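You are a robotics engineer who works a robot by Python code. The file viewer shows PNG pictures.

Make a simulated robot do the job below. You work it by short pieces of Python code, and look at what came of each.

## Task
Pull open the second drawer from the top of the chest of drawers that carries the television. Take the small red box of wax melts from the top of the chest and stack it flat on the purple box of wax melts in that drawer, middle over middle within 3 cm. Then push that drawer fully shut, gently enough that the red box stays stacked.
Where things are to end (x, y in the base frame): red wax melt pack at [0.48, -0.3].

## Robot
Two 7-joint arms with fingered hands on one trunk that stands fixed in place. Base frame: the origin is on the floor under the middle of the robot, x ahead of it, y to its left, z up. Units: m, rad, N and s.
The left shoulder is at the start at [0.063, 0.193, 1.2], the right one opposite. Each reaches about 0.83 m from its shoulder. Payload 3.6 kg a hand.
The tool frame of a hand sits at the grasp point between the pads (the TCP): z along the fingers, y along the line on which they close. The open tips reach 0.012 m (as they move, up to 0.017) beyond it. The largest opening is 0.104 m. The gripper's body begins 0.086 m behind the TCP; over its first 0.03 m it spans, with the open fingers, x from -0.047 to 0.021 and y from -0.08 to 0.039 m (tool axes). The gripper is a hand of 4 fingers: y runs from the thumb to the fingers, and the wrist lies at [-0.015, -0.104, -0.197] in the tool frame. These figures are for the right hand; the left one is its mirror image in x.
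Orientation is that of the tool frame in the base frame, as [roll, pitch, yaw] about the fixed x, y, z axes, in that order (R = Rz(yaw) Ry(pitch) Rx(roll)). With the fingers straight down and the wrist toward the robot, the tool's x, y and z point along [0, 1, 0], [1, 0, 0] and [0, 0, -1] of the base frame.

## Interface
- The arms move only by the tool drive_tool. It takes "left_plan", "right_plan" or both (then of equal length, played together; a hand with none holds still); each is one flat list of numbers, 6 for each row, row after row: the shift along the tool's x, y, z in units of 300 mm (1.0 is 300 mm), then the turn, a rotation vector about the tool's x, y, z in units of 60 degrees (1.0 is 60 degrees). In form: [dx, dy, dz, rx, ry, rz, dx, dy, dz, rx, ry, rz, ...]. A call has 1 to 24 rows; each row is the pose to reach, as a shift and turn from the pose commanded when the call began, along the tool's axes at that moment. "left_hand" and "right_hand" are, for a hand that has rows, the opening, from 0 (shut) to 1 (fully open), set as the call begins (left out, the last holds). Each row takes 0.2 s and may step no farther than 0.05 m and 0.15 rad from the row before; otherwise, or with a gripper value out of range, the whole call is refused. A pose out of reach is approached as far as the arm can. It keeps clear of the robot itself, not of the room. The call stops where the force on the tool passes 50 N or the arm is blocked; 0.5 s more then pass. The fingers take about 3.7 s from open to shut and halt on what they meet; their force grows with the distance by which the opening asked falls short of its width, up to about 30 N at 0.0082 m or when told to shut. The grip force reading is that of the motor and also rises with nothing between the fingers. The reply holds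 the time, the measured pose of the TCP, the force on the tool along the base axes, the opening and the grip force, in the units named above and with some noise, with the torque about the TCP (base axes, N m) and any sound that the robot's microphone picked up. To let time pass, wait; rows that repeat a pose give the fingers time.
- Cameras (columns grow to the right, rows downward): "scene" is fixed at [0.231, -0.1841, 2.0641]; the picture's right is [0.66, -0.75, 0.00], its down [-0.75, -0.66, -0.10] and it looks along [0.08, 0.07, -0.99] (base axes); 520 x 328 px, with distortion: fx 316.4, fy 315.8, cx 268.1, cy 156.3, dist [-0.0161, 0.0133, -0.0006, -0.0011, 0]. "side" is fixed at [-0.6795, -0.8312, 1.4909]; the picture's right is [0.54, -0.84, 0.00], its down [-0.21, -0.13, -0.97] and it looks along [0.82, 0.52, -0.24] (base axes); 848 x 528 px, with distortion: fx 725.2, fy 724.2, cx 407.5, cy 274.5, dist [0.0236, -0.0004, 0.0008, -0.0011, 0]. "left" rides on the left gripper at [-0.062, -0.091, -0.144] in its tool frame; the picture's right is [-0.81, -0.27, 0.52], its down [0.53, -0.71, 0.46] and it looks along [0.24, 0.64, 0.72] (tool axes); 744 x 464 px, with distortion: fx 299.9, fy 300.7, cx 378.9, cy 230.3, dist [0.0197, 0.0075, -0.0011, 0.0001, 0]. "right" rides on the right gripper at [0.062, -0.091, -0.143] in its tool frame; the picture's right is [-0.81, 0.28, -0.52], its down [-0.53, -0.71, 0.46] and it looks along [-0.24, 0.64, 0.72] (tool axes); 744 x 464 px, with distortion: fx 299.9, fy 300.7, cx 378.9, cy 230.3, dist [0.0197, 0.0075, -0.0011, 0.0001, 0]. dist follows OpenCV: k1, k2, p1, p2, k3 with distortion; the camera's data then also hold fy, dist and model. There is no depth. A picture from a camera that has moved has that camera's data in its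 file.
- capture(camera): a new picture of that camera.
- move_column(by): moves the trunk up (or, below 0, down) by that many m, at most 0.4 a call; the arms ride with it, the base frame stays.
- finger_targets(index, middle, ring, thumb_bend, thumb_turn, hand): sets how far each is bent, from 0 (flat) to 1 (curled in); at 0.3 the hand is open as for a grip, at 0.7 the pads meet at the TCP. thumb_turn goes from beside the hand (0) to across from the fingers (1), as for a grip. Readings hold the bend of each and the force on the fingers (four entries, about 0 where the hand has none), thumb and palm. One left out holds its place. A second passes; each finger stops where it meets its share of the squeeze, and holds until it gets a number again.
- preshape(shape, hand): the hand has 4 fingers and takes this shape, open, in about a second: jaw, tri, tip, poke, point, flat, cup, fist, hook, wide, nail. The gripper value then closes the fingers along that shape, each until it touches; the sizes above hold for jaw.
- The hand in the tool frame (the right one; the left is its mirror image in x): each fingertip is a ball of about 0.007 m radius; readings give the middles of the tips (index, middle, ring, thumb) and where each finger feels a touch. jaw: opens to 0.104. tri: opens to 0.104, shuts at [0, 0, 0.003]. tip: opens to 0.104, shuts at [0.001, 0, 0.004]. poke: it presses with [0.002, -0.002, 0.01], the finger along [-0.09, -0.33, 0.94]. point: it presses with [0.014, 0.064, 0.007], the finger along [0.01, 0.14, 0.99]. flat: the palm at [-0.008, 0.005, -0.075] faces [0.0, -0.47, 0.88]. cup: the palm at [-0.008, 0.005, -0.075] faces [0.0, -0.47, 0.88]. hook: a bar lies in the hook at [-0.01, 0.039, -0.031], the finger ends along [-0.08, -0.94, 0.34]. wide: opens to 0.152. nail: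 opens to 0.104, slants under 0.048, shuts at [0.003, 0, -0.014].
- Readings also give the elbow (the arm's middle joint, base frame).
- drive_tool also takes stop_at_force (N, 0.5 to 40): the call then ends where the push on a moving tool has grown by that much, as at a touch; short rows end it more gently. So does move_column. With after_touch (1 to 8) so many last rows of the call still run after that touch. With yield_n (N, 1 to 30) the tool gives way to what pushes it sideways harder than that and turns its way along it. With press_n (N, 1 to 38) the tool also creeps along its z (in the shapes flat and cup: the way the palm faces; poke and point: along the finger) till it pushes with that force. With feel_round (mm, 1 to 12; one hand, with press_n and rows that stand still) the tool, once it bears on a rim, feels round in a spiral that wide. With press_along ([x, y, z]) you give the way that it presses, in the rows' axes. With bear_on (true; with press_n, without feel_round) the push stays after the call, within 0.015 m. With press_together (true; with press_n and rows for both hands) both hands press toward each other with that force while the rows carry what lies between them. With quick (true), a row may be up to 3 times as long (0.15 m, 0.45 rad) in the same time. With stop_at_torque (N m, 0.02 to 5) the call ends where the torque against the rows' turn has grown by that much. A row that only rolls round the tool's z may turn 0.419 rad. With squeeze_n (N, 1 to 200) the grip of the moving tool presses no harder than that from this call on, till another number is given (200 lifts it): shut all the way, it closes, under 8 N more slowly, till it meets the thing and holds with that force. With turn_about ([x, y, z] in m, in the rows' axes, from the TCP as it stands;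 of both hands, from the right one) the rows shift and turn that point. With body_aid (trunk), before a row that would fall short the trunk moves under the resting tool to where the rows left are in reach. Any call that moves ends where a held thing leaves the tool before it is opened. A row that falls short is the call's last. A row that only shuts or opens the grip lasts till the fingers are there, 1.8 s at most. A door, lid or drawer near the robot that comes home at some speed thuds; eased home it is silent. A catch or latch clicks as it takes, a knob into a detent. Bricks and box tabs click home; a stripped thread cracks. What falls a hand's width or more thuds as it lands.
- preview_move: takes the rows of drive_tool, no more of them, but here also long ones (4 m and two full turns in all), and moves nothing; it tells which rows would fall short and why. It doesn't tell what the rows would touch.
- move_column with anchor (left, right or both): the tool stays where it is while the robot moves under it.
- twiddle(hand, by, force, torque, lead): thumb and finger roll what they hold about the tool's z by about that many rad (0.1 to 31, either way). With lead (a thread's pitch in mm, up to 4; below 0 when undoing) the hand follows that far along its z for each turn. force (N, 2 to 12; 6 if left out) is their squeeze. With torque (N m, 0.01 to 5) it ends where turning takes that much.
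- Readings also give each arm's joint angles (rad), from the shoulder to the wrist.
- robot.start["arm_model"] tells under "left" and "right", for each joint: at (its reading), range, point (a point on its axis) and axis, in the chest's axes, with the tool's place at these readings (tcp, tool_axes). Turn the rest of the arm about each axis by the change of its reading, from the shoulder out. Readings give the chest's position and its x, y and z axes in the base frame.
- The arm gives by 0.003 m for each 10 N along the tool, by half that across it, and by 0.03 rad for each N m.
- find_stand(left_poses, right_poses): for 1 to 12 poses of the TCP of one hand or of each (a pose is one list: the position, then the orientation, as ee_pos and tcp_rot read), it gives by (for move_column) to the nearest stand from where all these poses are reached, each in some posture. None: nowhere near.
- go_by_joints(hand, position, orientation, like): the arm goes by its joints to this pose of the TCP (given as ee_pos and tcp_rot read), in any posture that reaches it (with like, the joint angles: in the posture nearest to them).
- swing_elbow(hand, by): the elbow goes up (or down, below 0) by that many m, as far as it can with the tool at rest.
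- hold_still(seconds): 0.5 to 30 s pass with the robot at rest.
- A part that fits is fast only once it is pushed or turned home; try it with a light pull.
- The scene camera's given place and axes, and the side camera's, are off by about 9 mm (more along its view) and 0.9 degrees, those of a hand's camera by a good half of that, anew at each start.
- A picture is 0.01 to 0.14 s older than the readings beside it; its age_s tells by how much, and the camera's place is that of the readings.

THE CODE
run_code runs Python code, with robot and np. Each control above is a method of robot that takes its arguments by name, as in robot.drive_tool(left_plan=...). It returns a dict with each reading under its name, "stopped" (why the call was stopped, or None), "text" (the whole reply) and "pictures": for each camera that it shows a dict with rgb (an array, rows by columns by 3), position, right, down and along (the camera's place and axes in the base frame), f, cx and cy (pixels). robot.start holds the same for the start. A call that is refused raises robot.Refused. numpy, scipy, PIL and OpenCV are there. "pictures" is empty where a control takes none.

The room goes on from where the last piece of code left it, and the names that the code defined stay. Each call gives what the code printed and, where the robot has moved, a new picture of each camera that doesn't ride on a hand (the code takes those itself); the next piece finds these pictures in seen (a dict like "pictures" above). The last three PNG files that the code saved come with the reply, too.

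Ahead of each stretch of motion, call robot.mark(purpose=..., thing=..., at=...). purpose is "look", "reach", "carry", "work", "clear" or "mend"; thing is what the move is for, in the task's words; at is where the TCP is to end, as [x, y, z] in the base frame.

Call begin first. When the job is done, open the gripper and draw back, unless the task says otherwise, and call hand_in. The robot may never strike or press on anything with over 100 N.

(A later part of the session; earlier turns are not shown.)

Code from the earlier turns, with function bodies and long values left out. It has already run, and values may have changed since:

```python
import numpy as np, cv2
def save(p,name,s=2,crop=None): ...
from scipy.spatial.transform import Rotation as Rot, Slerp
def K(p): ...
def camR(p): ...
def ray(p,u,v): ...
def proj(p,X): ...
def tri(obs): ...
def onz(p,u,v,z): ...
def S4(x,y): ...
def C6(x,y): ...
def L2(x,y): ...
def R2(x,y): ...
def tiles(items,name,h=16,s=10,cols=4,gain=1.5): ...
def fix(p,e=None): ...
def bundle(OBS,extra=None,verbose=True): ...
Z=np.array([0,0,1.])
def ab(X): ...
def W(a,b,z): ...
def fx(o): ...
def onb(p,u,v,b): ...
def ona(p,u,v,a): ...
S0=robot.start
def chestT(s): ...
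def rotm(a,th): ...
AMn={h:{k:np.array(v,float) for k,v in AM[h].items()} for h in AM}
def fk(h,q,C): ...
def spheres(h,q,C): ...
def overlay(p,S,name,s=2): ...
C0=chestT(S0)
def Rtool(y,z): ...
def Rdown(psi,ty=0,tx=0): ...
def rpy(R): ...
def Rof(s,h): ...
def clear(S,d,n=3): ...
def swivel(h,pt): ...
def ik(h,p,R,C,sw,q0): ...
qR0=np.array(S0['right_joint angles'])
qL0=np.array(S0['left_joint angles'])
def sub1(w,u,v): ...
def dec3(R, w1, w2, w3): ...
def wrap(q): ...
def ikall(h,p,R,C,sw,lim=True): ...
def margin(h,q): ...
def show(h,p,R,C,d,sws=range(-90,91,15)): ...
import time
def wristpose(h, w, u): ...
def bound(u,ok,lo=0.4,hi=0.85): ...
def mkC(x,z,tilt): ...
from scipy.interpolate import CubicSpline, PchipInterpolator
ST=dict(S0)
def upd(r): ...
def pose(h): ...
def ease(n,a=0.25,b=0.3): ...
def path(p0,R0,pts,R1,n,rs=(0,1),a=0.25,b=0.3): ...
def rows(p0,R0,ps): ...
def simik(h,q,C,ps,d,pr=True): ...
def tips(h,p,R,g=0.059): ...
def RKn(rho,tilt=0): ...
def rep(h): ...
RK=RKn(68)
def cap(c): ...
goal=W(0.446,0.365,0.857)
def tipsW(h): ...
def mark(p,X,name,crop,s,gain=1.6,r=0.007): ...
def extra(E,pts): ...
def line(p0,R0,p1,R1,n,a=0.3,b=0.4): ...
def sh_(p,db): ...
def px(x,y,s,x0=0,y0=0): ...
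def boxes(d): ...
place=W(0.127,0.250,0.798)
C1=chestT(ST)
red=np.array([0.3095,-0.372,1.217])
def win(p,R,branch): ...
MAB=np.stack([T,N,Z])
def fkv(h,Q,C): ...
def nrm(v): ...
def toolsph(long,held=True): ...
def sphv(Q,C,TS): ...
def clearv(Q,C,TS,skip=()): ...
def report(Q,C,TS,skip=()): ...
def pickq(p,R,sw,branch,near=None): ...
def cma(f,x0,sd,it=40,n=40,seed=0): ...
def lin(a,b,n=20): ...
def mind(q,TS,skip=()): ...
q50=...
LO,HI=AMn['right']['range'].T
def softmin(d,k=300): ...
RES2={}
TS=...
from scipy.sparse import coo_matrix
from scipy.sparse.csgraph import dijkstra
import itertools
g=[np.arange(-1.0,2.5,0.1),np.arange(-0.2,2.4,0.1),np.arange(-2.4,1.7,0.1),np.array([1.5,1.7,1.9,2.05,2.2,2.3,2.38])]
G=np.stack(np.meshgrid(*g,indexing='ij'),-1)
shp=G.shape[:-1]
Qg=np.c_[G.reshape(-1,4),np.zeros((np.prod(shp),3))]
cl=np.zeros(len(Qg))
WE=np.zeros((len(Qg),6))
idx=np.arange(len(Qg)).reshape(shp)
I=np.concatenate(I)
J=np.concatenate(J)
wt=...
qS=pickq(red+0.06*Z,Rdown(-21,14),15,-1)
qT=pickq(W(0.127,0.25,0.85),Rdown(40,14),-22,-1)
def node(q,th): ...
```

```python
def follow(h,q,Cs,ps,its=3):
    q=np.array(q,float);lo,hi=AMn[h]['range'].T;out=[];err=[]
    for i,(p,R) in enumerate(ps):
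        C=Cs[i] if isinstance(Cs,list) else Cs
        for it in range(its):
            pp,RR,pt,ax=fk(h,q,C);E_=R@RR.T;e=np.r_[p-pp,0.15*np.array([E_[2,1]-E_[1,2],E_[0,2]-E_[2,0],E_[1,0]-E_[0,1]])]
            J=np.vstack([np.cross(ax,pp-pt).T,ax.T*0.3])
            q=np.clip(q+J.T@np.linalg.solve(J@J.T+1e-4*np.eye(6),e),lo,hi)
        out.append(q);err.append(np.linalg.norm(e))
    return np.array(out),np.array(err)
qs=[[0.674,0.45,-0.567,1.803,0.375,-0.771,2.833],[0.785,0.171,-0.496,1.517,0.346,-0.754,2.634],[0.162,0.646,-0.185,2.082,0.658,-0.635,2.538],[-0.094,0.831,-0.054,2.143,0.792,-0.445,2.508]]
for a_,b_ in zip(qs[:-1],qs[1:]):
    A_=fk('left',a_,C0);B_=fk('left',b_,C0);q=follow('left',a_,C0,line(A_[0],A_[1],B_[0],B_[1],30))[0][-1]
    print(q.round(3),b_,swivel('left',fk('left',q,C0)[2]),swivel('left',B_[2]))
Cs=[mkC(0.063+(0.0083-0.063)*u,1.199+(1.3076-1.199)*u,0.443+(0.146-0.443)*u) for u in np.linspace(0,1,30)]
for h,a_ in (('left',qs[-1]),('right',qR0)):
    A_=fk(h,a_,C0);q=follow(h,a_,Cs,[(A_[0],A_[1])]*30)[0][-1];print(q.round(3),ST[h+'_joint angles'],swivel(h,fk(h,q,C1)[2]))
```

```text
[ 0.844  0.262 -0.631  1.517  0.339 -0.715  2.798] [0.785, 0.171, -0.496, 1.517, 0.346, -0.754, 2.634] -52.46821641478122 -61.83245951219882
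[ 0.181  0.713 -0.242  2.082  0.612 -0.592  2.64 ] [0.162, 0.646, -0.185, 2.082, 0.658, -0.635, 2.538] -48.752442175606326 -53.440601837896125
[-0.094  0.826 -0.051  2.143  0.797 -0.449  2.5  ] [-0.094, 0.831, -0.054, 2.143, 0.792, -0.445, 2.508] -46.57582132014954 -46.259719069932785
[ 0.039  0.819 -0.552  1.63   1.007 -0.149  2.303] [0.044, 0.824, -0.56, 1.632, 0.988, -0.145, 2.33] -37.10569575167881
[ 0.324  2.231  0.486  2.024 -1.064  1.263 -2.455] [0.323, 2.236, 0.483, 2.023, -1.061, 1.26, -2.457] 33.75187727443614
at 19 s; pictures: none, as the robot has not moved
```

```python
def fkvJ(h,Q,C):
    m=AMn[h];n=len(Q);R=np.tile(C[:3,:3],(n,1,1));t=np.tile(C[:3,3],(n,1));pt=[];ax=[]
    for i in range(7):
        a=m['axis'][i];pt.append(R@m['point'][i]+t);ax.append(R@a)
        Kx=np.array([[0,-a[2],a[1]],[a[2],0,-a[0]],[-a[1],a[0],0]]);th=(Q[:,i]-m['at'][i])[:,None,None]
        Ri=np.eye(3)+np.sin(th)*Kx+(1-np.cos(th))*(Kx@Kx)
        t=t+np.einsum('nij,nj->ni',R,m['point'][i]-Ri@m['point'][i]);R=R@Ri
    return R@m['tcp']+t,R@m['tool_axes'].T,np.stack(pt,1),np.stack(ax,1)
def followv(h,q0,C,Pp,Rr,k,its=2,mg=0.5):
    # Pp (n,m,3) Rr (n,m,3,3), k (n,)
    n,m=Pp.shape[:2];Q=np.tile(np.array(q0,float),(n,1));lo,hi=AMn[h]['range'].T;out=[];err=[]
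    for i in range(m):
        for it in range(its):
            pp,RR,pt,ax=fkvJ(h,Q,C);E_=Rr[:,i]@RR.transpose(0,2,1)
            e=np.c_[Pp[:,i]-pp,0.15*np.stack([E_[:,2,1]-E_[:,1,2],E_[:,0,2]-E_[:,2,0],E_[:,1,0]-E_[:,0,1]],1)]
            J=np.concatenate([np.cross(ax,pp[:,None]-pt),ax*0.3],2).transpose(0,2,1);Jt=J.transpose(0,2,1)
            Ji=Jt@np.linalg.inv(J@Jt+1e-5*np.eye(6));dq=(Ji@e[...,None])[...,0]
            gq=(np.maximum(0,mg-(Q-lo))-np.maximum(0,mg-(hi-Q)))/mg
            gn=gq-(Ji@(J@gq[...,None]))[...,0]
            Q=np.clip(Q+dq+gn*np.minimum(k*np.linalg.norm(dq,axis=1),0.5)[:,None],lo,hi)
        out.append(Q);err.append(np.linalg.norm(e,axis=1))
    return np.stack(out,1),np.stack(err,1)
ks=np.array([0,0.5,1,1.5,2,3.])
def run1(h,q0,C,ps,ks=ks):
    Pp=np.tile(np.array([p for p,R in ps]),(len(ks),1,1));Rr=np.tile(np.array([R for p,R in ps]),(len(ks),1,1,1));return followv(h,q0,C,Pp,Rr,np.array(ks,float))
psL=path(np.array(S0['left_ee_pos']),Rof(S0,'left'),[W(0.43,0.22,1.16),W(0.445,0.275,0.93),goal],RK,60,rs=(0,0.97))
print(run1('left',qL0,C0,psL)[0][:,-1,6],qs[0][6])
for a_,b_ in zip(qs[:-1],qs[1:]):
    A_=fk('left',a_,C0);B_=fk('left',b_,C0);print(run1('left',a_,C0,line(A_[0],A_[1],B_[0],B_[1],30))[0][:,-1,6],b_[6])
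TY=14;TS=toolsph(True)
gp=np.array([0.3095,-0.372,1.2195]);RG=Rdown(-21,TY)
p0,R0=pose('right')
Qa=run1('right',ST['right_joint angles'],C1,line(p0,R0,gp+0.07*Z,RG,12)+line(gp+0.07*Z,RG,gp,RG,6))[0];print(Qa[:,-1]);qG=Qa[2,-1]
def mkpaths(X,start,end,m=44):
    Pp=[];Rr=[]
    for x in X:
        V=np.vstack([start,np.reshape(x,(-1,6)),end]);f=CubicSpline(np.arange(len(V)),V,bc_type='natural');Y=f(np.linspace(0,len(V)-1,m+1)[1:])
        Pp.append(Y[:,:3]@MAB);Rr.append(Rot.from_euler('z',Y[:,3:4],degrees=True).as_matrix()@Rdown(0)@Rot.from_euler('yx',Y[:,4:6],degrees=True).as_matrix())
    return np.array(Pp),np.array(Rr)
start=np.r_[ab(gp+0.04*Z),-21,TY,0];end=np.array([0.13,0.253,0.835,40,TY,0])
qLift=run1('right',qG,C1,line(gp,RG,gp+0.04*Z,RG,5))[0][2,-1]
def cost(X,verbose=False):
    Pp,Rr=mkpaths(X,start,end);n=len(X)
    Pp=np.concatenate([Pp,np.tile(W(0.127,0.25,0.798),(n,1,1))],1);Rr=np.concatenate([Rr,Rr[:,-1:]],1)
    c=np.zeros(n)
    for k in (0.3,2.0):
        Q,err=followv('right',qLift,C1,Pp,Rr,np.full(n,k));m=Q.shape[1]
        d,nm,names,p,R=clearv(Q.reshape(-1,7),C1,TS);d[:,[i for i,n_ in enumerate(nm) if n_ in('box','fing','cam','palm')],:]+=0.018;d[...,-4:-1]-=0.015
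        dm=d.reshape(n,m,-1).min(2);dm[:,-1]+=0.015
        mgn=np.minimum(Q-LO,HI-Q).min(2)
        c+=-np.minimum(dm.min(1),0.04)*2+np.maximum(0,0.04-dm).mean(1)*3+0.2*np.maximum(0,0.14-mgn.min(1))+2*np.maximum(0,err.max(1)-0.004)
    L=np.linalg.norm(np.diff(Pp,axis=1),axis=2).sum(1);A_=np.linalg.norm(np.diff(Rr,axis=1).reshape(n,-1,9),axis=2).sum(1)/1.414
    return c+0.05*L+0.012*A_+0.02*np.linalg.norm(np.diff(Pp,2,axis=1),axis=2).sum(1)
def cmav(f,x0,sd,it,n,seed=0):
    g=np.random.default_rng(seed);m=np.array(x0,float);sd=np.array(sd,float);Cv=np.eye(len(m));best=(f([m])[0],m);mu=n//4;w=np.log(mu+.5)-np.log(np.arange(1,mu+1));w/=w.sum();pc=np.zeros(len(m))
    for i in range(it):
        Y=g.multivariate_normal(np.zeros(len(m)),Cv,n);X=m+Y*sd;v=f(X);o=np.argsort(v)[:mu]
        if v[o[0]]<best[0]: best=(v[o[0]],X[o[0]])
        ym=w@Y[o];pc=0.8*pc+0.6*ym/np.sqrt((w**2).sum());Cv=0.85*Cv+0.13*(Y[o].T*w)@Y[o]+0.01*np.outer(pc,pc);m=m+ym*sd
    return best
x0=np.array([[0.13,0.35,1.28,-10,TY,0],[0.32,0.17,1.2,0,TY,0],[0.30,0.18,1.05,20,TY,0],[0.19,0.255,0.97,38,TY,0]]).ravel()
t0=time.time();v,xb=cmav(cost,x0,[.025,.025,.02,7,5,5]*4,50,100);print(v,cost([x0]),time.time()-t0);print(xb.reshape(-1,6).round(3))
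Pp,Rr=mkpaths([xb],start,end);Q,err=followv('right',qLift,C1,Pp,Rr,np.array([1.]));report(Q[0,1::2],C1,TS)
```

```text
[2.9923 2.9663 2.9249 2.8576 2.79   2.6793] 2.833
[2.7977 2.7476 2.7056 2.6705 2.6412 2.5963] 2.634
[2.64   2.5719 2.5323 2.5096 2.4966 2.482 ] 2.538
[2.4999 2.496  2.4929 2.4903 2.4881 2.4845] 2.508
[[ 1.1992  2.0249 -0.8084  2.3445 -1.5558  1.017  -2.1893]
 [ 1.2088  2.0209 -0.8141  2.3445 -1.5579  1.0232 -2.1892]
 [ 1.2158  2.0181 -0.8183  2.3445 -1.5595  1.0277 -2.1892]
 [ 1.2186  2.017  -0.8199  2.3445 -1.5601  1.0294 -2.1892]
 [ 1.2138  2.0189 -0.8171  2.3445 -1.559   1.0264 -2.1892]
 [ 1.1563  2.0437 -0.7839  2.3445 -1.5459  0.9884 -2.19  ]]
0.1289324160668307 [0.6317] 17.969158172607422
[[  0.093   0.4     1.347   3.992  50.791  10.314]
 [  0.106   0.341   1.397  31.627  28.571  -7.188]
 [  0.118   0.286   1.37   40.691  21.434  -5.513]
 [  0.106   0.311   1.32   48.102  15.689 -20.788]]
[-0.006  0.462  1.28 ] [ 1.24  1.87 -0.63  2.2  -1.27  1.17 -2.24] sw 18 tilt 26 0.042 box dvd
[0.03  0.442 1.301] [ 1.25  1.75 -0.6   2.13 -1.14  1.18 -2.21] sw 11 tilt 38 0.035 box dvd
[0.062 0.423 1.321] [ 1.25  1.62 -0.56  2.08 -1.07  1.2  -2.17] sw 3 tilt 46 0.049 box dvd
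[0.086 0.406 1.34 ] [ 1.28  1.48 -0.52  2.03 -1.05  1.26 -2.14] sw -5 tilt 51 0.067 box dvd
[0.101 0.391 1.358] [ 1.35  1.34 -0.51  1.98 -1.06  1.35 -2.16] sw -13 tilt 51 0.088 box dvd
[0.107 0.378 1.375] [ 1.44  1.23 -0.5   1.95 -1.08  1.44 -2.24] sw -19 tilt 47 0.081 elbow top
[0.108 0.365 1.387] [ 1.52  1.15 -0.5   1.93 -1.1   1.51 -2.33] sw -23 tilt 40 0.07 elbow top
[0.107 0.352 1.395] [ 1.57  1.11 -0.49  1.96 -1.11  1.55 -2.42] sw -25 tilt 34 0.067 elbow top
[0.106 0.338 1.396] [ 1.61  1.08 -0.49  2.   -1.13  1.57 -2.47] sw -26 tilt 29 0.066 elbow top
[0.109 0.321 1.391] [ 1.63  1.05 -0.5   2.05 -1.14  1.57 -2.47] sw -27 tilt 25 0.065 elbow top
[0.112 0.306 1.382] [ 1.65  1.02 -0.53  2.09 -1.14  1.58 -2.44] sw -28 tilt 23 0.062 cam head
[0.116 0.293 1.373] [ 1.66  1.   -0.55  2.12 -1.15  1.58 -2.42] sw -28 tilt 23 0.049 cam head
[0.118 0.286 1.37 ] [ 1.65  0.99 -0.55  2.14 -1.15  1.57 -2.42] sw -29 tilt 22 0.044 cam head
[0.117 0.288 1.373] [ 1.63  1.   -0.53  2.14 -1.14  1.54 -2.48] sw -28 tilt 22 0.048 cam head
[0.114 0.295 1.377] [ 1.58  1.04 -0.47  2.15 -1.13  1.49 -2.57] sw -28 tilt 23 0.056 elbow top
[0.11  0.303 1.373] [ 1.47  1.11 -0.39  2.17 -1.12  1.42 -2.68] sw -26 tilt 24 0.056 elbow top
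[0.107 0.31  1.348] [ 1.26  1.2  -0.28  2.24 -1.11  1.3  -2.8 ] sw -22 tilt 26 0.066 elbow top
[0.106 0.31  1.294] [ 0.88  1.31 -0.1   2.36 -1.15  1.12 -2.92] sw -17 tilt 26 0.075 cam shoulder
[0.109 0.303 1.208] [ 0.39  1.28  0.09  2.49 -1.37  1.01 -2.97] sw -18 tilt 23 0.042 cam shoulder
[0.115 0.293 1.096] [ 0.17  1.16 -0.1   2.51 -1.77  0.95 -2.96] sw -25 tilt 19 0.01 ball top
[0.122 0.272 0.97 ] [ 0.14  1.02 -0.48  2.38 -2.18  0.88 -2.95] sw -28 tilt 16 0.023 ball dr1
[0.13  0.253 0.835] [ 0.2   0.84 -0.8   2.05 -2.44  0.76 -2.92] sw -28 tilt 14 0.025 box front
at 19 s; pictures: none, as the robot has not moved
```

```python
def toR(Y): return Rot.from_euler('z',Y[:,3:4],degrees=True).as_matrix()@Rdown(0)@Rot.from_euler('yx',Y[:,4:6],degrees=True).as_matrix()
SC=np.array([1,1,1,.004,.004,.004])
def dense(V,m=300):
    V=np.array(V,float);s=np.r_[0,np.cumsum(np.linalg.norm(np.diff(V*SC,axis=0),axis=1)**0.7+1e-4)]
    Y=CubicSpline(s,V,bc_type='natural')(np.linspace(0,s[-1],m));u=np.r_[0,np.cumsum(np.linalg.norm(np.diff(Y*SC,axis=0),axis=1))];return Y,u/u[-1]
def resamp(V,uu):
    Y,u=dense(V);return np.stack([np.interp(uu,u,Y[:,j]) for j in range(6)],1)
def mkpaths(X,start,end,m=60):
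    Pp=[];Rr=[]
    for x in X:
        Y=resamp(np.vstack([start,np.reshape(x,(-1,6)),end]),np.linspace(0,1,m+1)[1:]);Pp.append(Y[:,:3]@MAB);Rr.append(toR(Y))
    return np.array(Pp),np.array(Rr)
inits={'far':[[0.13,0.35,1.32,-10,TY,0],[0.33,0.14,1.25,0,TY,0],[0.33,0.16,1.07,20,TY,0],[0.19,0.255,0.99,38,TY,0]],
       'far2':[[0.13,0.36,1.35,0,30,0],[0.33,0.18,1.33,20,30,-20],[0.34,0.18,1.15,35,25,-20],[0.21,0.25,1.0,40,TY,-10]],
       'direct':[[0.08,0.39,1.3,10,25,0],[0.11,0.31,1.26,40,15,-15],[0.115,0.29,1.1,45,TY,-10],[0.122,0.27,0.97,42,TY,-5]]}
OUT={}
for nm_,x0 in inits.items():
    x0=np.ravel(x0).astype(float);t0=time.time();v,xb=cmav(cost,x0,[.018,.018,.015,5,4,4]*4,45,80);OUT[nm_]=(v,xb);print(nm_,v,cost([x0]),time.time()-t0);print(xb.reshape(-1,6).round(3))
    Pp,Rr=mkpaths([xb],start,end);Q,err=followv('right',qLift,C1,Pp,Rr,np.array([1.3]));report(Q[0,2::3],C1,TS)
```

```text
far 0.08142273107780057 [0.8372] 18.06879687309265
[[ 0.107  0.339  1.394 10.087 49.316  3.119]
 [ 0.322  0.272  1.23  44.417 -3.742  4.994]
 [ 0.218  0.333  1.269 36.787 17.634  4.586]
 [ 0.02   0.265  0.889 38.46  14.635  0.358]]
[-0.023  0.455  1.302] [ 1.32  1.96 -0.65  2.22 -1.22  1.15 -2.29] sw 24 tilt 26 0.068 box top
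[0.001 0.426 1.342] [ 1.38  1.89 -0.61  2.17 -1.03  1.16 -2.29] sw 20 tilt 37 0.088 box dvd
[0.033 0.393 1.378] [ 1.39  1.76 -0.54  2.13 -0.93  1.17 -2.23] sw 12 tilt 46 0.112 box dvd
[0.079 0.357 1.397] [ 1.39  1.46 -0.42  2.11 -1.01  1.27 -2.06] sw -7 tilt 51 0.097 box head
[0.131 0.326 1.386] [ 1.52  1.14 -0.52  2.09 -1.16  1.41 -2.  ] sw -22 tilt 46 0.067 elbow top
[0.178 0.304 1.359] [ 1.61  0.92 -0.66  2.05 -1.3   1.49 -2.06] sw -29 tilt 38 0.042 elbow top
[0.221 0.287 1.327] [ 1.66  0.74 -0.8   2.   -1.43  1.55 -2.16] sw -31 tilt 28 0.046 cam head
[0.261 0.273 1.292] [ 1.71  0.59 -0.94  1.95 -1.57  1.57 -2.28] sw -30 tilt 17 0.041 cam head
[0.299 0.265 1.256] [ 1.74  0.46 -1.09  1.89 -1.72  1.56 -2.41] sw -26 tilt 7 0.051 elbow dvd
[0.313 0.284 1.237] [ 1.74  0.44 -1.16  1.84 -1.78  1.53 -2.55] sw -23 tilt 5 0.048 elbow dvd
[0.269 0.314 1.263] [ 1.71  0.62 -1.04  1.87 -1.6   1.53 -2.55] sw -25 tilt 10 0.043 fing roses
[0.213 0.334 1.268] [ 1.62  0.84 -0.93  1.96 -1.44  1.49 -2.52] sw -24 tilt 19 0.036 elbow top
[0.153 0.338 1.231] [ 1.44  1.11 -0.85  2.15 -1.35  1.35 -2.56] sw -17 tilt 23 0.04 elbow top
[0.105 0.331 1.175] [ 1.22  1.37 -0.84  2.32 -1.33  1.12 -2.69] sw -8 tilt 24 0.037 fing dr1
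[0.067 0.318 1.113] [ 1.02  1.58 -0.94  2.44 -1.4   0.84 -2.84] sw 0 tilt 23 0.032 palm dr1
[0.037 0.303 1.047] [ 0.87  1.67 -1.12  2.49 -1.61  0.6  -2.9 ] sw 3 tilt 21 0.024 palm k1n
[0.018 0.287 0.978] [ 0.72  1.63 -1.29  2.47 -2.03  0.42 -2.77] sw 1 tilt 18 0.027 ball top
[0.015 0.269 0.908] [ 0.61  1.48 -1.4   2.37 -2.59  0.37 -2.44] sw -1 tilt 15 0.033 fing sideN
[0.058 0.256 0.853] [ 0.53  1.22 -1.35  2.21 -2.72  0.47 -2.41] sw -4 tilt 14 0.028 box front
[0.13  0.253 0.835] [ 0.61  0.98 -1.33  2.05 -2.59  0.58 -2.52] sw -8 tilt 14 0.022 ball dr1
far2 -0.021485196822616185 [0.5991] 18.149011373519897
[[  0.133   0.388   1.363   3.723  30.049  -4.113]
 [  0.426   0.175   1.358  44.889  27.996 -17.504]
 [  0.531   0.057   1.175  36.376  44.538 -38.308]
 [  0.237   0.233   1.005  37.384  16.356 -23.895]]
[0.009 0.456 1.296] [ 1.21  1.8  -0.49  2.26 -1.39  1.25 -2.17] sw 14 tilt 21 0.054 box dvd
[0.064 0.427 1.33 ] [ 1.23  1.42 -0.29  2.21 -1.46  1.5  -2.08] sw -10 tilt 27 0.074 box dvd
[0.121 0.395 1.358] [ 1.45  1.12 -0.4   2.14 -1.5   1.62 -2.04] sw -25 tilt 30 0.057 elbow top
[0.177 0.361 1.379] [ 1.59  0.91 -0.53  2.04 -1.53  1.62 -2.08] sw -33 tilt 31 0.04 elbow top
[0.234 0.323 1.392] [ 1.68  0.71 -0.64  1.93 -1.56  1.58 -2.16] sw -37 tilt 30 0.05 fing roses
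[0.291 0.283 1.396] [ 1.73  0.53 -0.73  1.81 -1.61  1.51 -2.27] sw -40 tilt 29 0.052 cam head
[0.348 0.239 1.389] [ 1.73  0.35 -0.79  1.69 -1.67  1.42 -2.38] sw -43 tilt 29 0.048 elbow dvd
[0.404 0.194 1.37 ] [ 1.68  0.2  -0.85  1.6  -1.75  1.28 -2.46] sw -44 tilt 31 0.041 elbow dvd
[0.455 0.149 1.337] [ 1.59  0.08 -0.91  1.55 -1.86  1.09 -2.5 ] sw -44 tilt 36 0.036 elbow dvd
[0.497 0.108 1.293] [ 1.45 -0.01 -0.98  1.5  -1.99  0.87 -2.51] sw -42 tilt 43 0.044 elbow top
[0.528 0.073 1.24 ] [ 1.3  -0.08 -1.07  1.44 -2.14  0.61 -2.51] sw -38 tilt 51 0.055 elbow dr1
[0.53  0.057 1.172] [ 1.08 -0.08 -1.12  1.45 -2.38  0.4  -2.49] sw -34 tilt 56 0.059 elbow k1n
[0.479 0.085 1.122] [ 0.86  0.05 -1.06  1.68 -2.6   0.47 -2.48] sw -37 tilt 54 0.041 elbow k1n
[0.42  0.122 1.093] [ 0.7   0.21 -0.98  1.91 -2.67  0.59 -2.52] sw -39 tilt 49 0.043 elbow k1n
[0.361 0.16  1.068] [ 0.59  0.38 -0.91  2.1  -2.69  0.69 -2.55] sw -39 tilt 43 0.04 elbow sideN
[0.302 0.196 1.042] [ 0.5   0.56 -0.86  2.24 -2.67  0.74 -2.57] sw -35 tilt 37 0.045 ball k1n
[0.244 0.229 1.01 ] [ 0.41  0.76 -0.81  2.32 -2.64  0.74 -2.59] sw -30 tilt 30 0.036 box front
[0.194 0.251 0.962] [ 0.34  0.9  -0.82  2.31 -2.6   0.7  -2.63] sw -25 tilt 22 0.022 box front
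[0.157 0.257 0.901] [ 0.33  0.95 -0.9   2.21 -2.55  0.68 -2.69] sw -21 tilt 16 0.028 box front
[0.13  0.253 0.835] [ 0.36  0.92 -1.02  2.05 -2.49  0.67 -2.75] sw -19 tilt 14 0.025 box front
direct 0.0020009528573591015 [0.1764] 17.723244667053223
[[ 0.052  0.397  1.328 12.629 11.854 -5.781]
 [ 0.124  0.333  1.283 20.44  17.387 -8.409]
 [ 0.058  0.294  1.086 33.087 25.101  1.61 ]
 [ 0.012  0.263  0.919 39.245 14.442 -1.472]]
[-0.028  0.466  1.28 ] [ 1.23  1.91 -0.57  2.27 -1.39  1.23 -2.32] sw 21 tilt 13 0.049 box dvd
[-0.01   0.45   1.299] [ 1.22  1.81 -0.45  2.25 -1.35  1.32 -2.4 ] sw 15 tilt 12 0.062 box dvd
[0.01  0.432 1.316] [ 1.2   1.65 -0.31  2.23 -1.34  1.44 -2.43] sw 5 tilt 12 0.071 box dvd
[0.035 0.411 1.326] [ 1.27  1.42 -0.25  2.23 -1.38  1.61 -2.41] sw -10 tilt 12 0.079 box dvd
[0.065 0.386 1.327] [ 1.35  1.29 -0.31  2.27 -1.41  1.62 -2.36] sw -17 tilt 14 0.082 box dvd
[0.096 0.361 1.315] [ 1.36  1.2  -0.37  2.33 -1.46  1.57 -2.29] sw -21 tilt 16 0.062 cam head
[0.12  0.338 1.291] [ 1.3   1.16 -0.4   2.4  -1.52  1.48 -2.24] sw -22 tilt 19 0.052 cam head
[0.128 0.321 1.255] [ 1.15  1.19 -0.41  2.45 -1.55  1.36 -2.25] sw -21 tilt 21 0.056 elbow top
[0.12  0.311 1.216] [ 0.95  1.28 -0.38  2.49 -1.54  1.21 -2.34] sw -16 tilt 23 0.065 fing top
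[0.105 0.305 1.178] [ 0.75  1.41 -0.37  2.5  -1.51  1.03 -2.46] sw -9 tilt 24 0.059 fing dr1
[0.087 0.3   1.14 ] [ 0.59  1.56 -0.42  2.51 -1.48  0.83 -2.6 ] sw -1 tilt 25 0.052 cam shoulder
[0.067 0.296 1.102] [ 0.49  1.66 -0.53  2.51 -1.47  0.67 -2.74] sw 5 tilt 25 0.047 hbase top
[0.046 0.292 1.063] [ 0.42  1.71 -0.65  2.51 -1.54  0.54 -2.84] sw 7 tilt 24 0.034 wrist top
[0.028 0.285 1.025] [ 0.34  1.73 -0.76  2.51 -1.72  0.42 -2.85] sw 7 tilt 22 0.032 ball top
[0.013 0.276 0.986] [ 0.26  1.69 -0.87  2.5  -2.04  0.34 -2.73] sw 5 tilt 20 0.032 ball top
[0.007 0.268 0.946] [ 0.23  1.6  -0.98  2.46 -2.45  0.33 -2.52] sw 1 tilt 16 0.032 fing sideN
[0.02  0.261 0.906] [ 0.2   1.44 -1.01  2.39 -2.66  0.39 -2.47] sw -4 tilt 14 0.032 box front
[0.052 0.256 0.876] [ 0.24  1.25 -1.01  2.29 -2.61  0.5  -2.58] sw -10 tilt 13 0.029 box front
[0.09  0.254 0.854] [ 0.32  1.09 -1.04  2.18 -2.56  0.59 -2.66] sw -14 tilt 13 0.027 box front
[0.13  0.253 0.835] [ 0.42  0.94 -1.1   2.05 -2.51  0.65 -2.69] sw -16 tilt 14 0.025 box front
at 19 s; pictures: none, as the robot has not moved
```

```python
inits={'near':[[-0.04,0.40,1.27,10,20,0],[-0.05,0.31,1.15,35,28,-5],[-0.04,0.28,1.03,40,25,-15],[0.04,0.265,0.93,40,TY,-10]],
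       'near2':[[-0.03,0.40,1.28,10,20,0],[-0.02,0.31,1.18,45,25,-15],[0.0,0.28,1.07,50,20,-30],[0.07,0.265,0.97,45,TY,-22]],
       'near3':[[0.03,0.40,1.32,10,14,0],[0.06,0.33,1.24,30,20,-8],[-0.02,0.285,1.05,38,27,-10],[0.02,0.265,0.93,40,TY,-8]]}
for nm_,x0 in inits.items():
    x0=np.ravel(x0).astype(float);t0=time.time();v,xb=cmav(cost,x0,[.012,.008,.012,4,4,4]*4,50,80);OUT[nm_]=(v,xb);print(nm_,v,cost([x0]),time.time()-t0);print(xb.reshape(-1,6).round(3))
    Pp,Rr=mkpaths([xb],start,end);Q,err=followv('right',qLift,C1,Pp,Rr,np.array([1.3]));report(Q[0,3::4],C1,TS)
```

```text
near -0.0058631170596861815 [1.8329] 19.75276231765747
[[-0.045  0.375  1.31   2.575 11.219 12.735]
 [ 0.011  0.298  1.176 24.867 15.821 26.634]
 [ 0.017  0.288  1.044 32.887 23.674 12.515]
 [ 0.004  0.26   0.962 36.776 20.114  0.75 ]]
[-0.048  0.448  1.286] [ 1.24  1.95 -0.54  2.26 -1.29  1.32 -2.35] sw 24 tilt 13 0.056 box top
[-0.05   0.413  1.306] [ 1.21  1.88 -0.37  2.24 -1.16  1.48 -2.41] sw 20 tilt 14 0.074 box top
[-0.045  0.376  1.31 ] [ 1.07  1.78 -0.15  2.24 -1.06  1.63 -2.41] sw 14 tilt 17 0.076 box shoulder
[-0.032  0.346  1.29 ] [ 0.76  1.8   0.09  2.3  -0.98  1.57 -2.44] sw 14 tilt 21 0.052 box shoulder
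[-0.016  0.324  1.255] [ 0.5   1.87  0.19  2.37 -0.96  1.42 -2.49] sw 18 tilt 26 0.043 box shoulder
[-0.     0.307  1.214] [ 0.26  1.93  0.24  2.43 -0.99  1.26 -2.53] sw 21 tilt 29 0.051 box shoulder
[0.013 0.297 1.167] [ 0.05  1.96  0.25  2.47 -1.09  1.08 -2.55] sw 22 tilt 31 0.06 fing dr1
[0.021 0.293 1.119] [-0.08  1.88  0.18  2.5  -1.27  0.94 -2.57] sw 19 tilt 30 0.043 fing k1n
[0.021 0.292 1.073] [ 0.04  1.69 -0.1   2.51 -1.48  0.89 -2.64] sw 7 tilt 28 0.039 fing k1n
[0.013 0.285 1.03 ] [ 0.12  1.78 -0.49  2.51 -1.63  0.53 -2.77] sw 12 tilt 26 0.031 palm k1n
[0.003 0.27  0.987] [ 0.06  1.75 -0.69  2.51 -2.04  0.31 -2.65] sw 9 tilt 22 0.033 ball top
[0.013 0.255 0.943] [ 0.07  1.56 -0.83  2.46 -2.45  0.34 -2.5 ] sw -1 tilt 19 0.026 box front
[0.047 0.251 0.902] [ 0.12  1.3  -0.85  2.35 -2.47  0.5  -2.63] sw -10 tilt 17 0.023 box front
[0.088 0.251 0.868] [ 0.24  1.09 -0.93  2.21 -2.48  0.61 -2.71] sw -16 tilt 15 0.023 box front
[0.13  0.253 0.835] [ 0.36  0.92 -1.02  2.05 -2.49  0.67 -2.75] sw -19 tilt 14 0.025 box front
near2 0.02128558233623226 [2.0577] 19.314298629760742
[[-0.007  0.399  1.251  6.555 -0.859  6.334]
 [ 0.013  0.28   1.198 50.593 21.078 18.513]
 [ 0.089  0.284  1.161 33.177 38.316  4.596]
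 [ 0.037  0.262  0.974 33.071 23.896 -4.734]]
[-0.024  0.45   1.259] [ 1.13  1.83 -0.46  2.34 -1.48  1.37 -2.26] sw 16 tilt 6 0.024 box dvd
[-0.01   0.416  1.255] [ 1.07  1.63 -0.28  2.4  -1.47  1.58 -2.34] sw 4 tilt 5 0.017 box dvd
[-0.006  0.383  1.246] [ 1.08  1.55 -0.25  2.43 -1.38  1.63 -2.46] sw -2 tilt 8 0.021 box top
[-0.007  0.351  1.234] [ 1.07  1.52 -0.26  2.45 -1.26  1.62 -2.6 ] sw -3 tilt 13 0.036 box top
[-0.008  0.32   1.221] [ 1.06  1.44 -0.29  2.46 -1.16  1.64 -2.69] sw -8 tilt 18 0.045 cam shoulder
[-0.     0.291  1.206] [ 1.05  1.32 -0.36  2.45 -1.1   1.67 -2.71] sw -14 tilt 24 0.045 box shoulder
[0.032 0.276 1.193] [ 0.98  1.25 -0.42  2.38 -1.11  1.56 -2.67] sw -18 tilt 31 0.059 box shoulder
[0.069 0.28  1.183] [ 0.81  1.29 -0.38  2.35 -1.16  1.32 -2.64] sw -16 tilt 36 0.051 fore top
[0.09  0.284 1.152] [ 0.46  1.48 -0.3   2.41 -1.22  0.88 -2.71] sw -6 tilt 39 0.038 ball top
[0.074 0.28  1.096] [ 0.29  1.73 -0.51  2.5  -1.27  0.4  -2.91] sw 9 tilt 36 0.032 wrist top
[0.052 0.274 1.04 ] [ 0.21  1.74 -0.69  2.51 -1.68  0.22 -2.8 ] sw 9 tilt 31 0.031 ball top
[0.038 0.263 0.984] [ 0.21  1.63 -0.88  2.48 -2.31  0.23 -2.45] sw 2 tilt 25 0.034 ball top
[0.048 0.257 0.926] [ 0.2   1.41 -0.93  2.38 -2.52  0.37 -2.47] sw -6 tilt 20 0.027 box front
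[0.084 0.254 0.877] [ 0.28  1.15 -0.98  2.24 -2.51  0.55 -2.62] sw -13 tilt 17 0.025 box front
[0.13  0.253 0.835] [ 0.41  0.93 -1.08  2.05 -2.51  0.65 -2.71] sw -16 tilt 14 0.025 box front
near3 -0.004356794493207831 [0.8726] 19.231300115585327
[[ 0.033  0.386  1.294  3.482 12.06   1.5  ]
 [ 0.09   0.319  1.231 29.395 20.296  7.349]
 [ 0.022  0.276  1.047 39.611 24.39   6.504]
 [ 0.008  0.262  0.926 38.093 15.129 -0.146]]
[-0.019  0.448  1.277] [ 1.2   1.88 -0.51  2.32 -1.4   1.28 -2.24] sw 19 tilt 13 0.042 box dvd
[0.007 0.415 1.29 ] [ 1.15  1.69 -0.3   2.34 -1.38  1.45 -2.22] sw 7 tilt 12 0.047 box dvd
[0.034 0.385 1.294] [ 1.23  1.37 -0.25  2.34 -1.4   1.7  -2.19] sw -12 tilt 12 0.044 box dvd
[0.061 0.359 1.285] [ 1.29  1.24 -0.33  2.33 -1.38  1.7  -2.23] sw -19 tilt 15 0.047 box dvd
[0.082 0.337 1.262] [ 1.25  1.17 -0.39  2.33 -1.36  1.64 -2.31] sw -22 tilt 18 0.056 elbow top
[0.09  0.317 1.226] [ 1.12  1.17 -0.42  2.35 -1.35  1.53 -2.41] sw -22 tilt 22 0.049 elbow top
[0.08  0.302 1.18 ] [ 0.9   1.26 -0.41  2.4  -1.35  1.37 -2.55] sw -17 tilt 25 0.054 fore top
[0.06  0.29  1.132] [ 0.63  1.44 -0.38  2.46 -1.36  1.13 -2.72] sw -8 tilt 26 0.047 ball top
[0.037 0.282 1.083] [ 0.42  1.65 -0.49  2.5  -1.39  0.8  -2.89] sw 4 tilt 26 0.042 ball top
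[0.016 0.277 1.033] [ 0.33  1.73 -0.68  2.51 -1.55  0.54 -2.97] sw 8 tilt 24 0.032 wrist top
[0.002 0.268 0.984] [ 0.22  1.71 -0.83  2.51 -1.97  0.37 -2.8 ] sw 6 tilt 20 0.034 ball top
[0.005 0.263 0.934] [ 0.19  1.57 -0.97  2.46 -2.55  0.36 -2.46] sw 0 tilt 16 0.025 fing sideN
[0.037 0.259 0.892] [ 0.19  1.33 -0.97  2.35 -2.64  0.48 -2.5 ] sw -8 tilt 14 0.03 box front
[0.082 0.256 0.861] [ 0.28  1.12 -1.    2.21 -2.57  0.59 -2.64] sw -14 tilt 13 0.027 box front
[0.13  0.253 0.835] [ 0.41  0.93 -1.08  2.05 -2.51  0.65 -2.71] sw -16 tilt 14 0.025 box front
at 19 s; pictures: none, as the robot has not moved
```

```python
def cost(X,q4max=2.46):
    Pp,Rr=mkpaths(X,start,end,50);n=len(X)
    Pp=np.concatenate([Pp,np.tile(W(0.127,0.25,0.798),(n,1,1))],1);Rr=np.concatenate([Rr,Rr[:,-1:]],1)
    c=np.zeros(n)
    for k in (0.5,2.0):
        Q,err=followv('right',qLift,C1,Pp,Rr,np.full(n,k));m=Q.shape[1]
        d,nm,names,p,R=clearv(Q.reshape(-1,7),C1,TS);d[:,[i for i,n_ in enumerate(nm) if n_ in('box','fing','cam','palm')],:]+=0.005;d[...,-4:-1]-=0.02
        dm=d.reshape(n,m,-1).min(2);dm[:,-1]+=0.005
        mg=np.minimum(Q-LO,HI-Q);mg[...,3]=1
        c+=-np.minimum(dm.min(1),0.04)*3+np.maximum(0,0.04-dm).mean(1)*3+0.2*np.maximum(0,0.18-mg.min((1,2)))+3*np.maximum(0,Q[...,3].max(1)-q4max)+10*np.maximum(0,err.max(1)-0.003)+0.1*np.maximum(0,0.33-Q[...,5].min(1))
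        c+=0.003*np.linalg.norm(np.diff(Q,axis=1),axis=2).sum(1)
    L=np.linalg.norm(np.diff(Pp,axis=1),axis=2).sum(1);A_=np.linalg.norm(np.diff(Rr,axis=1).reshape(n,-1,9),axis=2).sum(1)/1.414
    return c+0.08*L+0.02*A_+0.1*np.linalg.norm(np.diff(Pp,2,axis=1),axis=2).sum(1)
inits={'d1':[[0.0,0.40,1.29,8,14,0],[0.05,0.315,1.16,28,22,0],[0.02,0.29,1.02,36,22,0],[0.025,0.27,0.915,40,TY,0]],
       'd2':[[0.05,0.397,1.32,12,12,-5],[0.11,0.34,1.26,25,17,-8],[0.055,0.305,1.086,35,25,0],[0.02,0.272,0.919,40,14,-1]],
       'd3':[[-0.03,0.40,1.28,8,14,0],[0.0,0.32,1.14,28,22,0],[-0.01,0.29,1.0,36,22,-3],[0.02,0.27,0.905,40,TY,0]]}
for nm_,x0 in inits.items():
    x0=np.ravel(x0).astype(float);t0=time.time();v,xb=cmav(cost,x0,[.012,.007,.012,4,3,4]*4,60,80);OUT[nm_]=(v,xb);print(nm_,v,cost([x0]),time.time()-t0);print(xb.reshape(-1,6).round(3))
    Pp,Rr=mkpaths([xb],start,end);Q,err=followv('right',qLift,C1,Pp,Rr,np.array([1.3]));report(Q[0,3::4],C1,TS)
    p0,R0=pose('right');ps=[(gp+0.07*Z,RG),(gp,RG),(gp+0.04*Z,RG)]+list(zip(Pp[0,2::3],Rr[0,2::3]))+[(place,Rr[0,-1])]
    print(robot.preview_move(right_plan=rows(p0,R0,ps))['text'])
```

```text
d1 0.03631530607421083 [0.785] 19.441091060638428
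[[ 0.02   0.387  1.289 -2.822 15.486  1.638]
 [ 0.063  0.312  1.155 30.7   22.124 11.337]
 [ 0.013  0.296  1.006 32.691 22.622  9.116]
 [ 0.026  0.269  0.919 37.393 14.654  0.111]]
[-0.021  0.446  1.278] [ 1.22  1.91 -0.53  2.33 -1.39  1.26 -2.2 ] sw 21 tilt 14 0.045 box dvd
[0.003 0.411 1.29 ] [ 1.18  1.78 -0.37  2.36 -1.34  1.36 -2.17] sw 13 tilt 15 0.048 box dvd
[0.025 0.38  1.286] [ 1.15  1.62 -0.27  2.39 -1.32  1.46 -2.17] sw 3 tilt 16 0.037 box dvd
[0.043 0.357 1.267] [ 1.12  1.5  -0.29  2.4  -1.31  1.47 -2.22] sw -4 tilt 18 0.036 box dvd
[0.057 0.338 1.238] [ 1.07  1.43 -0.34  2.42 -1.32  1.43 -2.31] sw -8 tilt 20 0.037 fing dvd
[0.064 0.323 1.202] [ 0.98  1.39 -0.4   2.42 -1.34  1.37 -2.42] sw -10 tilt 22 0.044 fing top
[0.064 0.313 1.159] [ 0.85  1.39 -0.46  2.43 -1.38  1.28 -2.54] sw -10 tilt 25 0.046 fing dr1
[0.052 0.307 1.111] [ 0.69  1.49 -0.52  2.44 -1.43  1.1  -2.66] sw -5 tilt 26 0.04 palm dr1
[0.034 0.303 1.064] [ 0.54  1.61 -0.64  2.46 -1.5   0.86 -2.76] sw 2 tilt 27 0.026 palm k1n
[0.016 0.298 1.017] [ 0.43  1.67 -0.78  2.46 -1.66  0.62 -2.8 ] sw 5 tilt 25 0.017 palm k1n
[0.009 0.287 0.972] [ 0.33  1.64 -0.9   2.46 -2.01  0.46 -2.69] sw 3 tilt 21 0.022 ball top
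[0.018 0.273 0.932] [ 0.27  1.51 -0.98  2.43 -2.44  0.44 -2.51] sw -2 tilt 16 0.035 ball top
[0.048 0.263 0.895] [ 0.24  1.31 -0.99  2.34 -2.59  0.51 -2.54] sw -8 tilt 13 0.034 box front
[0.087 0.257 0.863] [ 0.31  1.11 -1.02  2.21 -2.56  0.6  -2.64] sw -13 tilt 13 0.029 box front
[0.13  0.253 0.835] [ 0.42  0.94 -1.09  2.05 -2.51  0.65 -2.7 ] sw -16 tilt 14 0.025 box front
rows 24 max step 0.1565 0.441
every row is in reach
right fingertips at the last pose, as now bent (base frame): [[0.308, -0.043, 0.798], [0.319, -0.055, 0.793], [0.33, -0.068, 0.793], [0.222, -0.123, 0.797]]
d2 0.04137150513882988 [0.314] 20.053813934326172
[[ 0.049  0.406  1.293  8.594 12.002 -5.503]
 [ 0.091  0.33   1.213 31.295 15.754 -0.897]
 [ 0.058  0.31   1.064 31.607 24.185  3.525]
 [ 0.016  0.276  0.935 35.444 17.831 -0.243]]
[-0.015  0.462  1.277] [ 1.21  1.88 -0.55  2.3  -1.43  1.22 -2.27] sw 19 tilt 13 0.043 box dvd
[0.014 0.44  1.291] [ 1.2   1.75 -0.44  2.31 -1.42  1.29 -2.32] sw 11 tilt 13 0.048 box dvd
[0.042 0.414 1.295] [ 1.2   1.58 -0.36  2.32 -1.42  1.37 -2.37] sw 1 tilt 13 0.048 box dvd
[0.064 0.386 1.284] [ 1.21  1.46 -0.37  2.35 -1.4   1.39 -2.42] sw -7 tilt 13 0.039 box dvd
[0.081 0.358 1.26 ] [ 1.17  1.39 -0.4   2.38 -1.39  1.36 -2.48] sw -10 tilt 14 0.039 box dvd
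[0.09  0.334 1.224] [ 1.08  1.36 -0.45  2.42 -1.41  1.29 -2.54] sw -11 tilt 15 0.051 fing dvd
[0.09  0.321 1.177] [ 0.93  1.4  -0.51  2.45 -1.44  1.15 -2.61] sw -9 tilt 18 0.049 fing dr1
[0.081 0.316 1.127] [ 0.76  1.5  -0.59  2.45 -1.48  0.95 -2.68] sw -4 tilt 22 0.04 palm dr1
[0.064 0.312 1.077] [ 0.62  1.59 -0.7   2.46 -1.54  0.73 -2.75] sw 1 tilt 24 0.027 ball top
[0.042 0.304 1.03 ] [ 0.51  1.65 -0.84  2.46 -1.68  0.53 -2.8 ] sw 4 tilt 24 0.013 palm k1n
[0.022 0.291 0.983] [ 0.4   1.65 -0.96  2.45 -1.98  0.38 -2.72] sw 3 tilt 21 0.023 ball top
[0.016 0.276 0.936] [ 0.34  1.55 -1.07  2.41 -2.42  0.34 -2.51] sw -1 tilt 18 0.034 ball top
[0.043 0.265 0.894] [ 0.32  1.34 -1.08  2.32 -2.56  0.45 -2.51] sw -6 tilt 16 0.036 box front
[0.085 0.258 0.862] [ 0.37  1.13 -1.1   2.2  -2.54  0.56 -2.6 ] sw -11 tilt 15 0.027 ball dr1
[0.13  0.253 0.835] [ 0.46  0.95 -1.14  2.05 -2.53  0.63 -2.66] sw -14 tilt 14 0.025 box front
rows 24 max step 0.1565 0.441
every row is in reach
right fingertips at the last pose, as now bent (base frame): [[0.308, -0.043, 0.798], [0.319, -0.055, 0.793], [0.33, -0.068, 0.793], [0.222, -0.123, 0.797]]
d3 0.042591690282837005 [2.6133] 18.867812871932983
[[-0.023  0.383  1.289  8.48  14.589  9.899]
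 [ 0.017  0.311  1.156 36.405 22.23  21.466]
 [ 0.008  0.294  0.991 33.125 21.346  8.932]
 [ 0.022  0.269  0.908 37.852 13.486  0.866]]
[-0.04   0.45   1.278] [ 1.25  1.94 -0.58  2.27 -1.3   1.27 -2.36] sw 23 tilt 14 0.048 box top
[-0.034  0.418  1.291] [ 1.25  1.87 -0.48  2.26 -1.18  1.38 -2.45] sw 19 tilt 15 0.058 box dvd
[-0.025  0.387  1.291] [ 1.22  1.76 -0.39  2.25 -1.1   1.49 -2.5 ] sw 12 tilt 17 0.056 box top
[-0.013  0.362  1.275] [ 1.18  1.64 -0.36  2.27 -1.07  1.56 -2.53] sw 4 tilt 21 0.047 box top
[-0.002  0.342  1.246] [ 1.14  1.53 -0.39  2.3  -1.08  1.59 -2.55] sw -3 tilt 25 0.038 fing dvd
[0.009 0.325 1.209] [ 1.07  1.46 -0.46  2.34 -1.13  1.56 -2.59] sw -7 tilt 28 0.049 fing top
[0.017 0.313 1.163] [ 0.96  1.44 -0.54  2.38 -1.22  1.46 -2.65] sw -7 tilt 30 0.049 palm top
[0.018 0.305 1.112] [ 0.81  1.51 -0.62  2.42 -1.32  1.24 -2.74] sw -3 tilt 30 0.037 fing k1n
[0.015 0.302 1.062] [ 0.66  1.61 -0.74  2.45 -1.45  0.95 -2.81] sw 2 tilt 28 0.025 palm k1n
[0.01  0.298 1.014] [ 0.55  1.66 -0.89  2.46 -1.66  0.68 -2.81] sw 4 tilt 25 0.017 palm k1n
[0.006 0.289 0.968] [ 0.45  1.63 -1.01  2.45 -2.02  0.48 -2.69] sw 2 tilt 21 0.022 ball top
[0.012 0.276 0.926] [ 0.37  1.52 -1.1   2.42 -2.47  0.44 -2.5 ] sw -2 tilt 15 0.031 fing sideN
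[0.04  0.264 0.888] [ 0.33  1.33 -1.1   2.33 -2.64  0.5  -2.49] sw -6 tilt 13 0.035 box front
[0.084 0.257 0.859] [ 0.38  1.13 -1.11  2.2  -2.59  0.58 -2.59] sw -11 tilt 13 0.029 box front
[0.13  0.253 0.835] [ 0.47  0.95 -1.15  2.05 -2.53  0.63 -2.65] sw -14 tilt 14 0.025 box front
rows 24 max step 0.1565 0.441
every row is in reach
right fingertips at the last pose, as now bent (base frame): [[0.308, -0.043, 0.798], [0.319, -0.055, 0.793], [0.33, -0.068, 0.793], [0.222, -0.123, 0.797]]
at 19 s; pictures: scene, side
```

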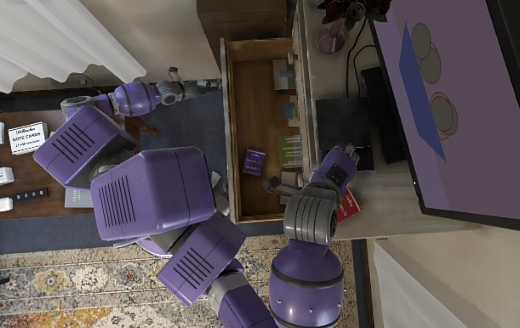

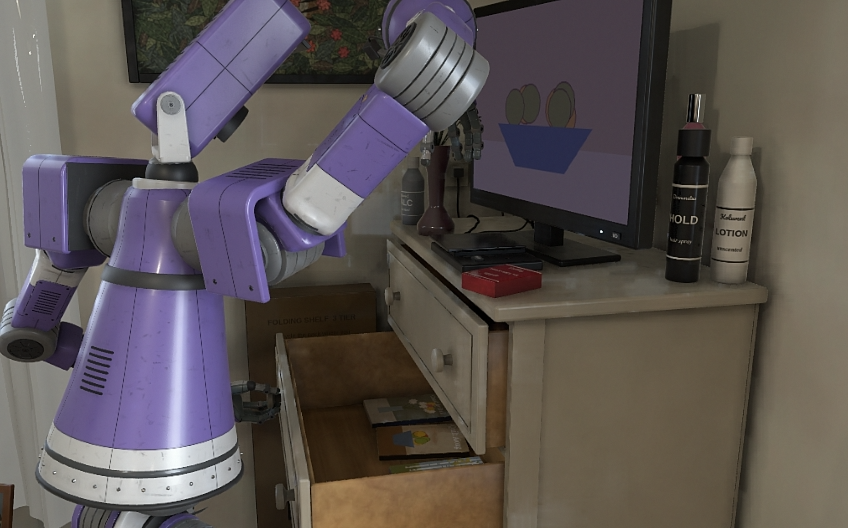

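```python
robot.mark(purpose='reach',thing='small red box of wax melts',at=[float(x) for x in gp])
r=upd(robot.preshape(shape='wide',hand='right'));rep('right')
p0,R0=pose('right')
ps=path(p0,R0,[np.array([0.316,-0.338,1.345]),gp+0.06*Z],RG,9,rs=(0,0.95),a=0.3,b=0.35)
r=upd(robot.drive_tool(right_plan=rows(p0,R0,ps),right_hand=0.80));rep('right');rep('left')
R4=cap('right');S4p=cap('side');C4=cap('scene');TR4=tipsW('right')
mark(R4,list(TR4),'a.png',(200,130,560,464),4,1.1);mark(S4p,list(TR4),'b.png',(390,130,590,330),6,1.6);mark(C4,list(TR4),'c.png',(280,160,400,260),8,1.5)
```

```text
right stopped None t 19.6 ab [0.0518 0.4178 1.3958] F(a,b,z) [-0.8  0.2 -0.4] tq [0.02, -0.03, -0.05] gap 0.1497 grip 0.1
  q [0.325, 2.234, 0.483, 2.023, -1.061, 1.262, -2.457] sw 34 chest [-0.0115, -0.0006, 1.3105] tilt 0.146 ff [0.0, 0.0, 0.0, 0.0, 0.1, 0.0] tips [[0.0063, 0.0818, -0.0128], [-0.011, 0.0816, -0.0125], [-0.028, 0.0822, -0.0165], [0.0017, -0.0833, -0.0142]]
rows 9 max step 0.0274 0.076
right stopped None t 21.8 ab [-0.0444  0.4805  1.2801] F(a,b,z) [-0.1 -0.4  0.2] tq [0.0, 0.01, 0.01] gap 0.1215 grip 0.0
  q [1.173, 1.969, -0.567, 2.248, -1.414, 1.211, -2.234] sw 25 chest [-0.0124, -0.0001, 1.3124] tilt 0.14 ff [0.0, 0.0, 0.1, 0.0, 0.0, 0.0] tips [[0.006, 0.0673, -0.0017], [-0.0109, 0.068, -0.0006], [-0.0284, 0.0688, -0.0052], [0.0006, -0.0676, -0.0022]]
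left stopped None t 21.8 ab [0.4457 0.1457 0.8478] F(a,b,z) [-1.   3.4  2.8] tq [0.13, 0.1, -0.03] gap 0.0226 grip 29.8
  q [0.047, 0.826, -0.571, 1.623, 0.993, -0.141, 2.328] sw -36 chest [-0.0124, -0.0001, 1.3124] tilt 0.14 ff [22.1, 7.9, 0.0, 0.1, 26.2, 0.0] tips [[-0.0074, 0.0191, 0.0032], [0.0121, 0.0154, 0.0021], [0.0268, 0.0135, -0.0005], [0.0002, -0.0137, 0.0009]]
at 22 s; pictures: scene, side, a.png, b.png, c.png
```

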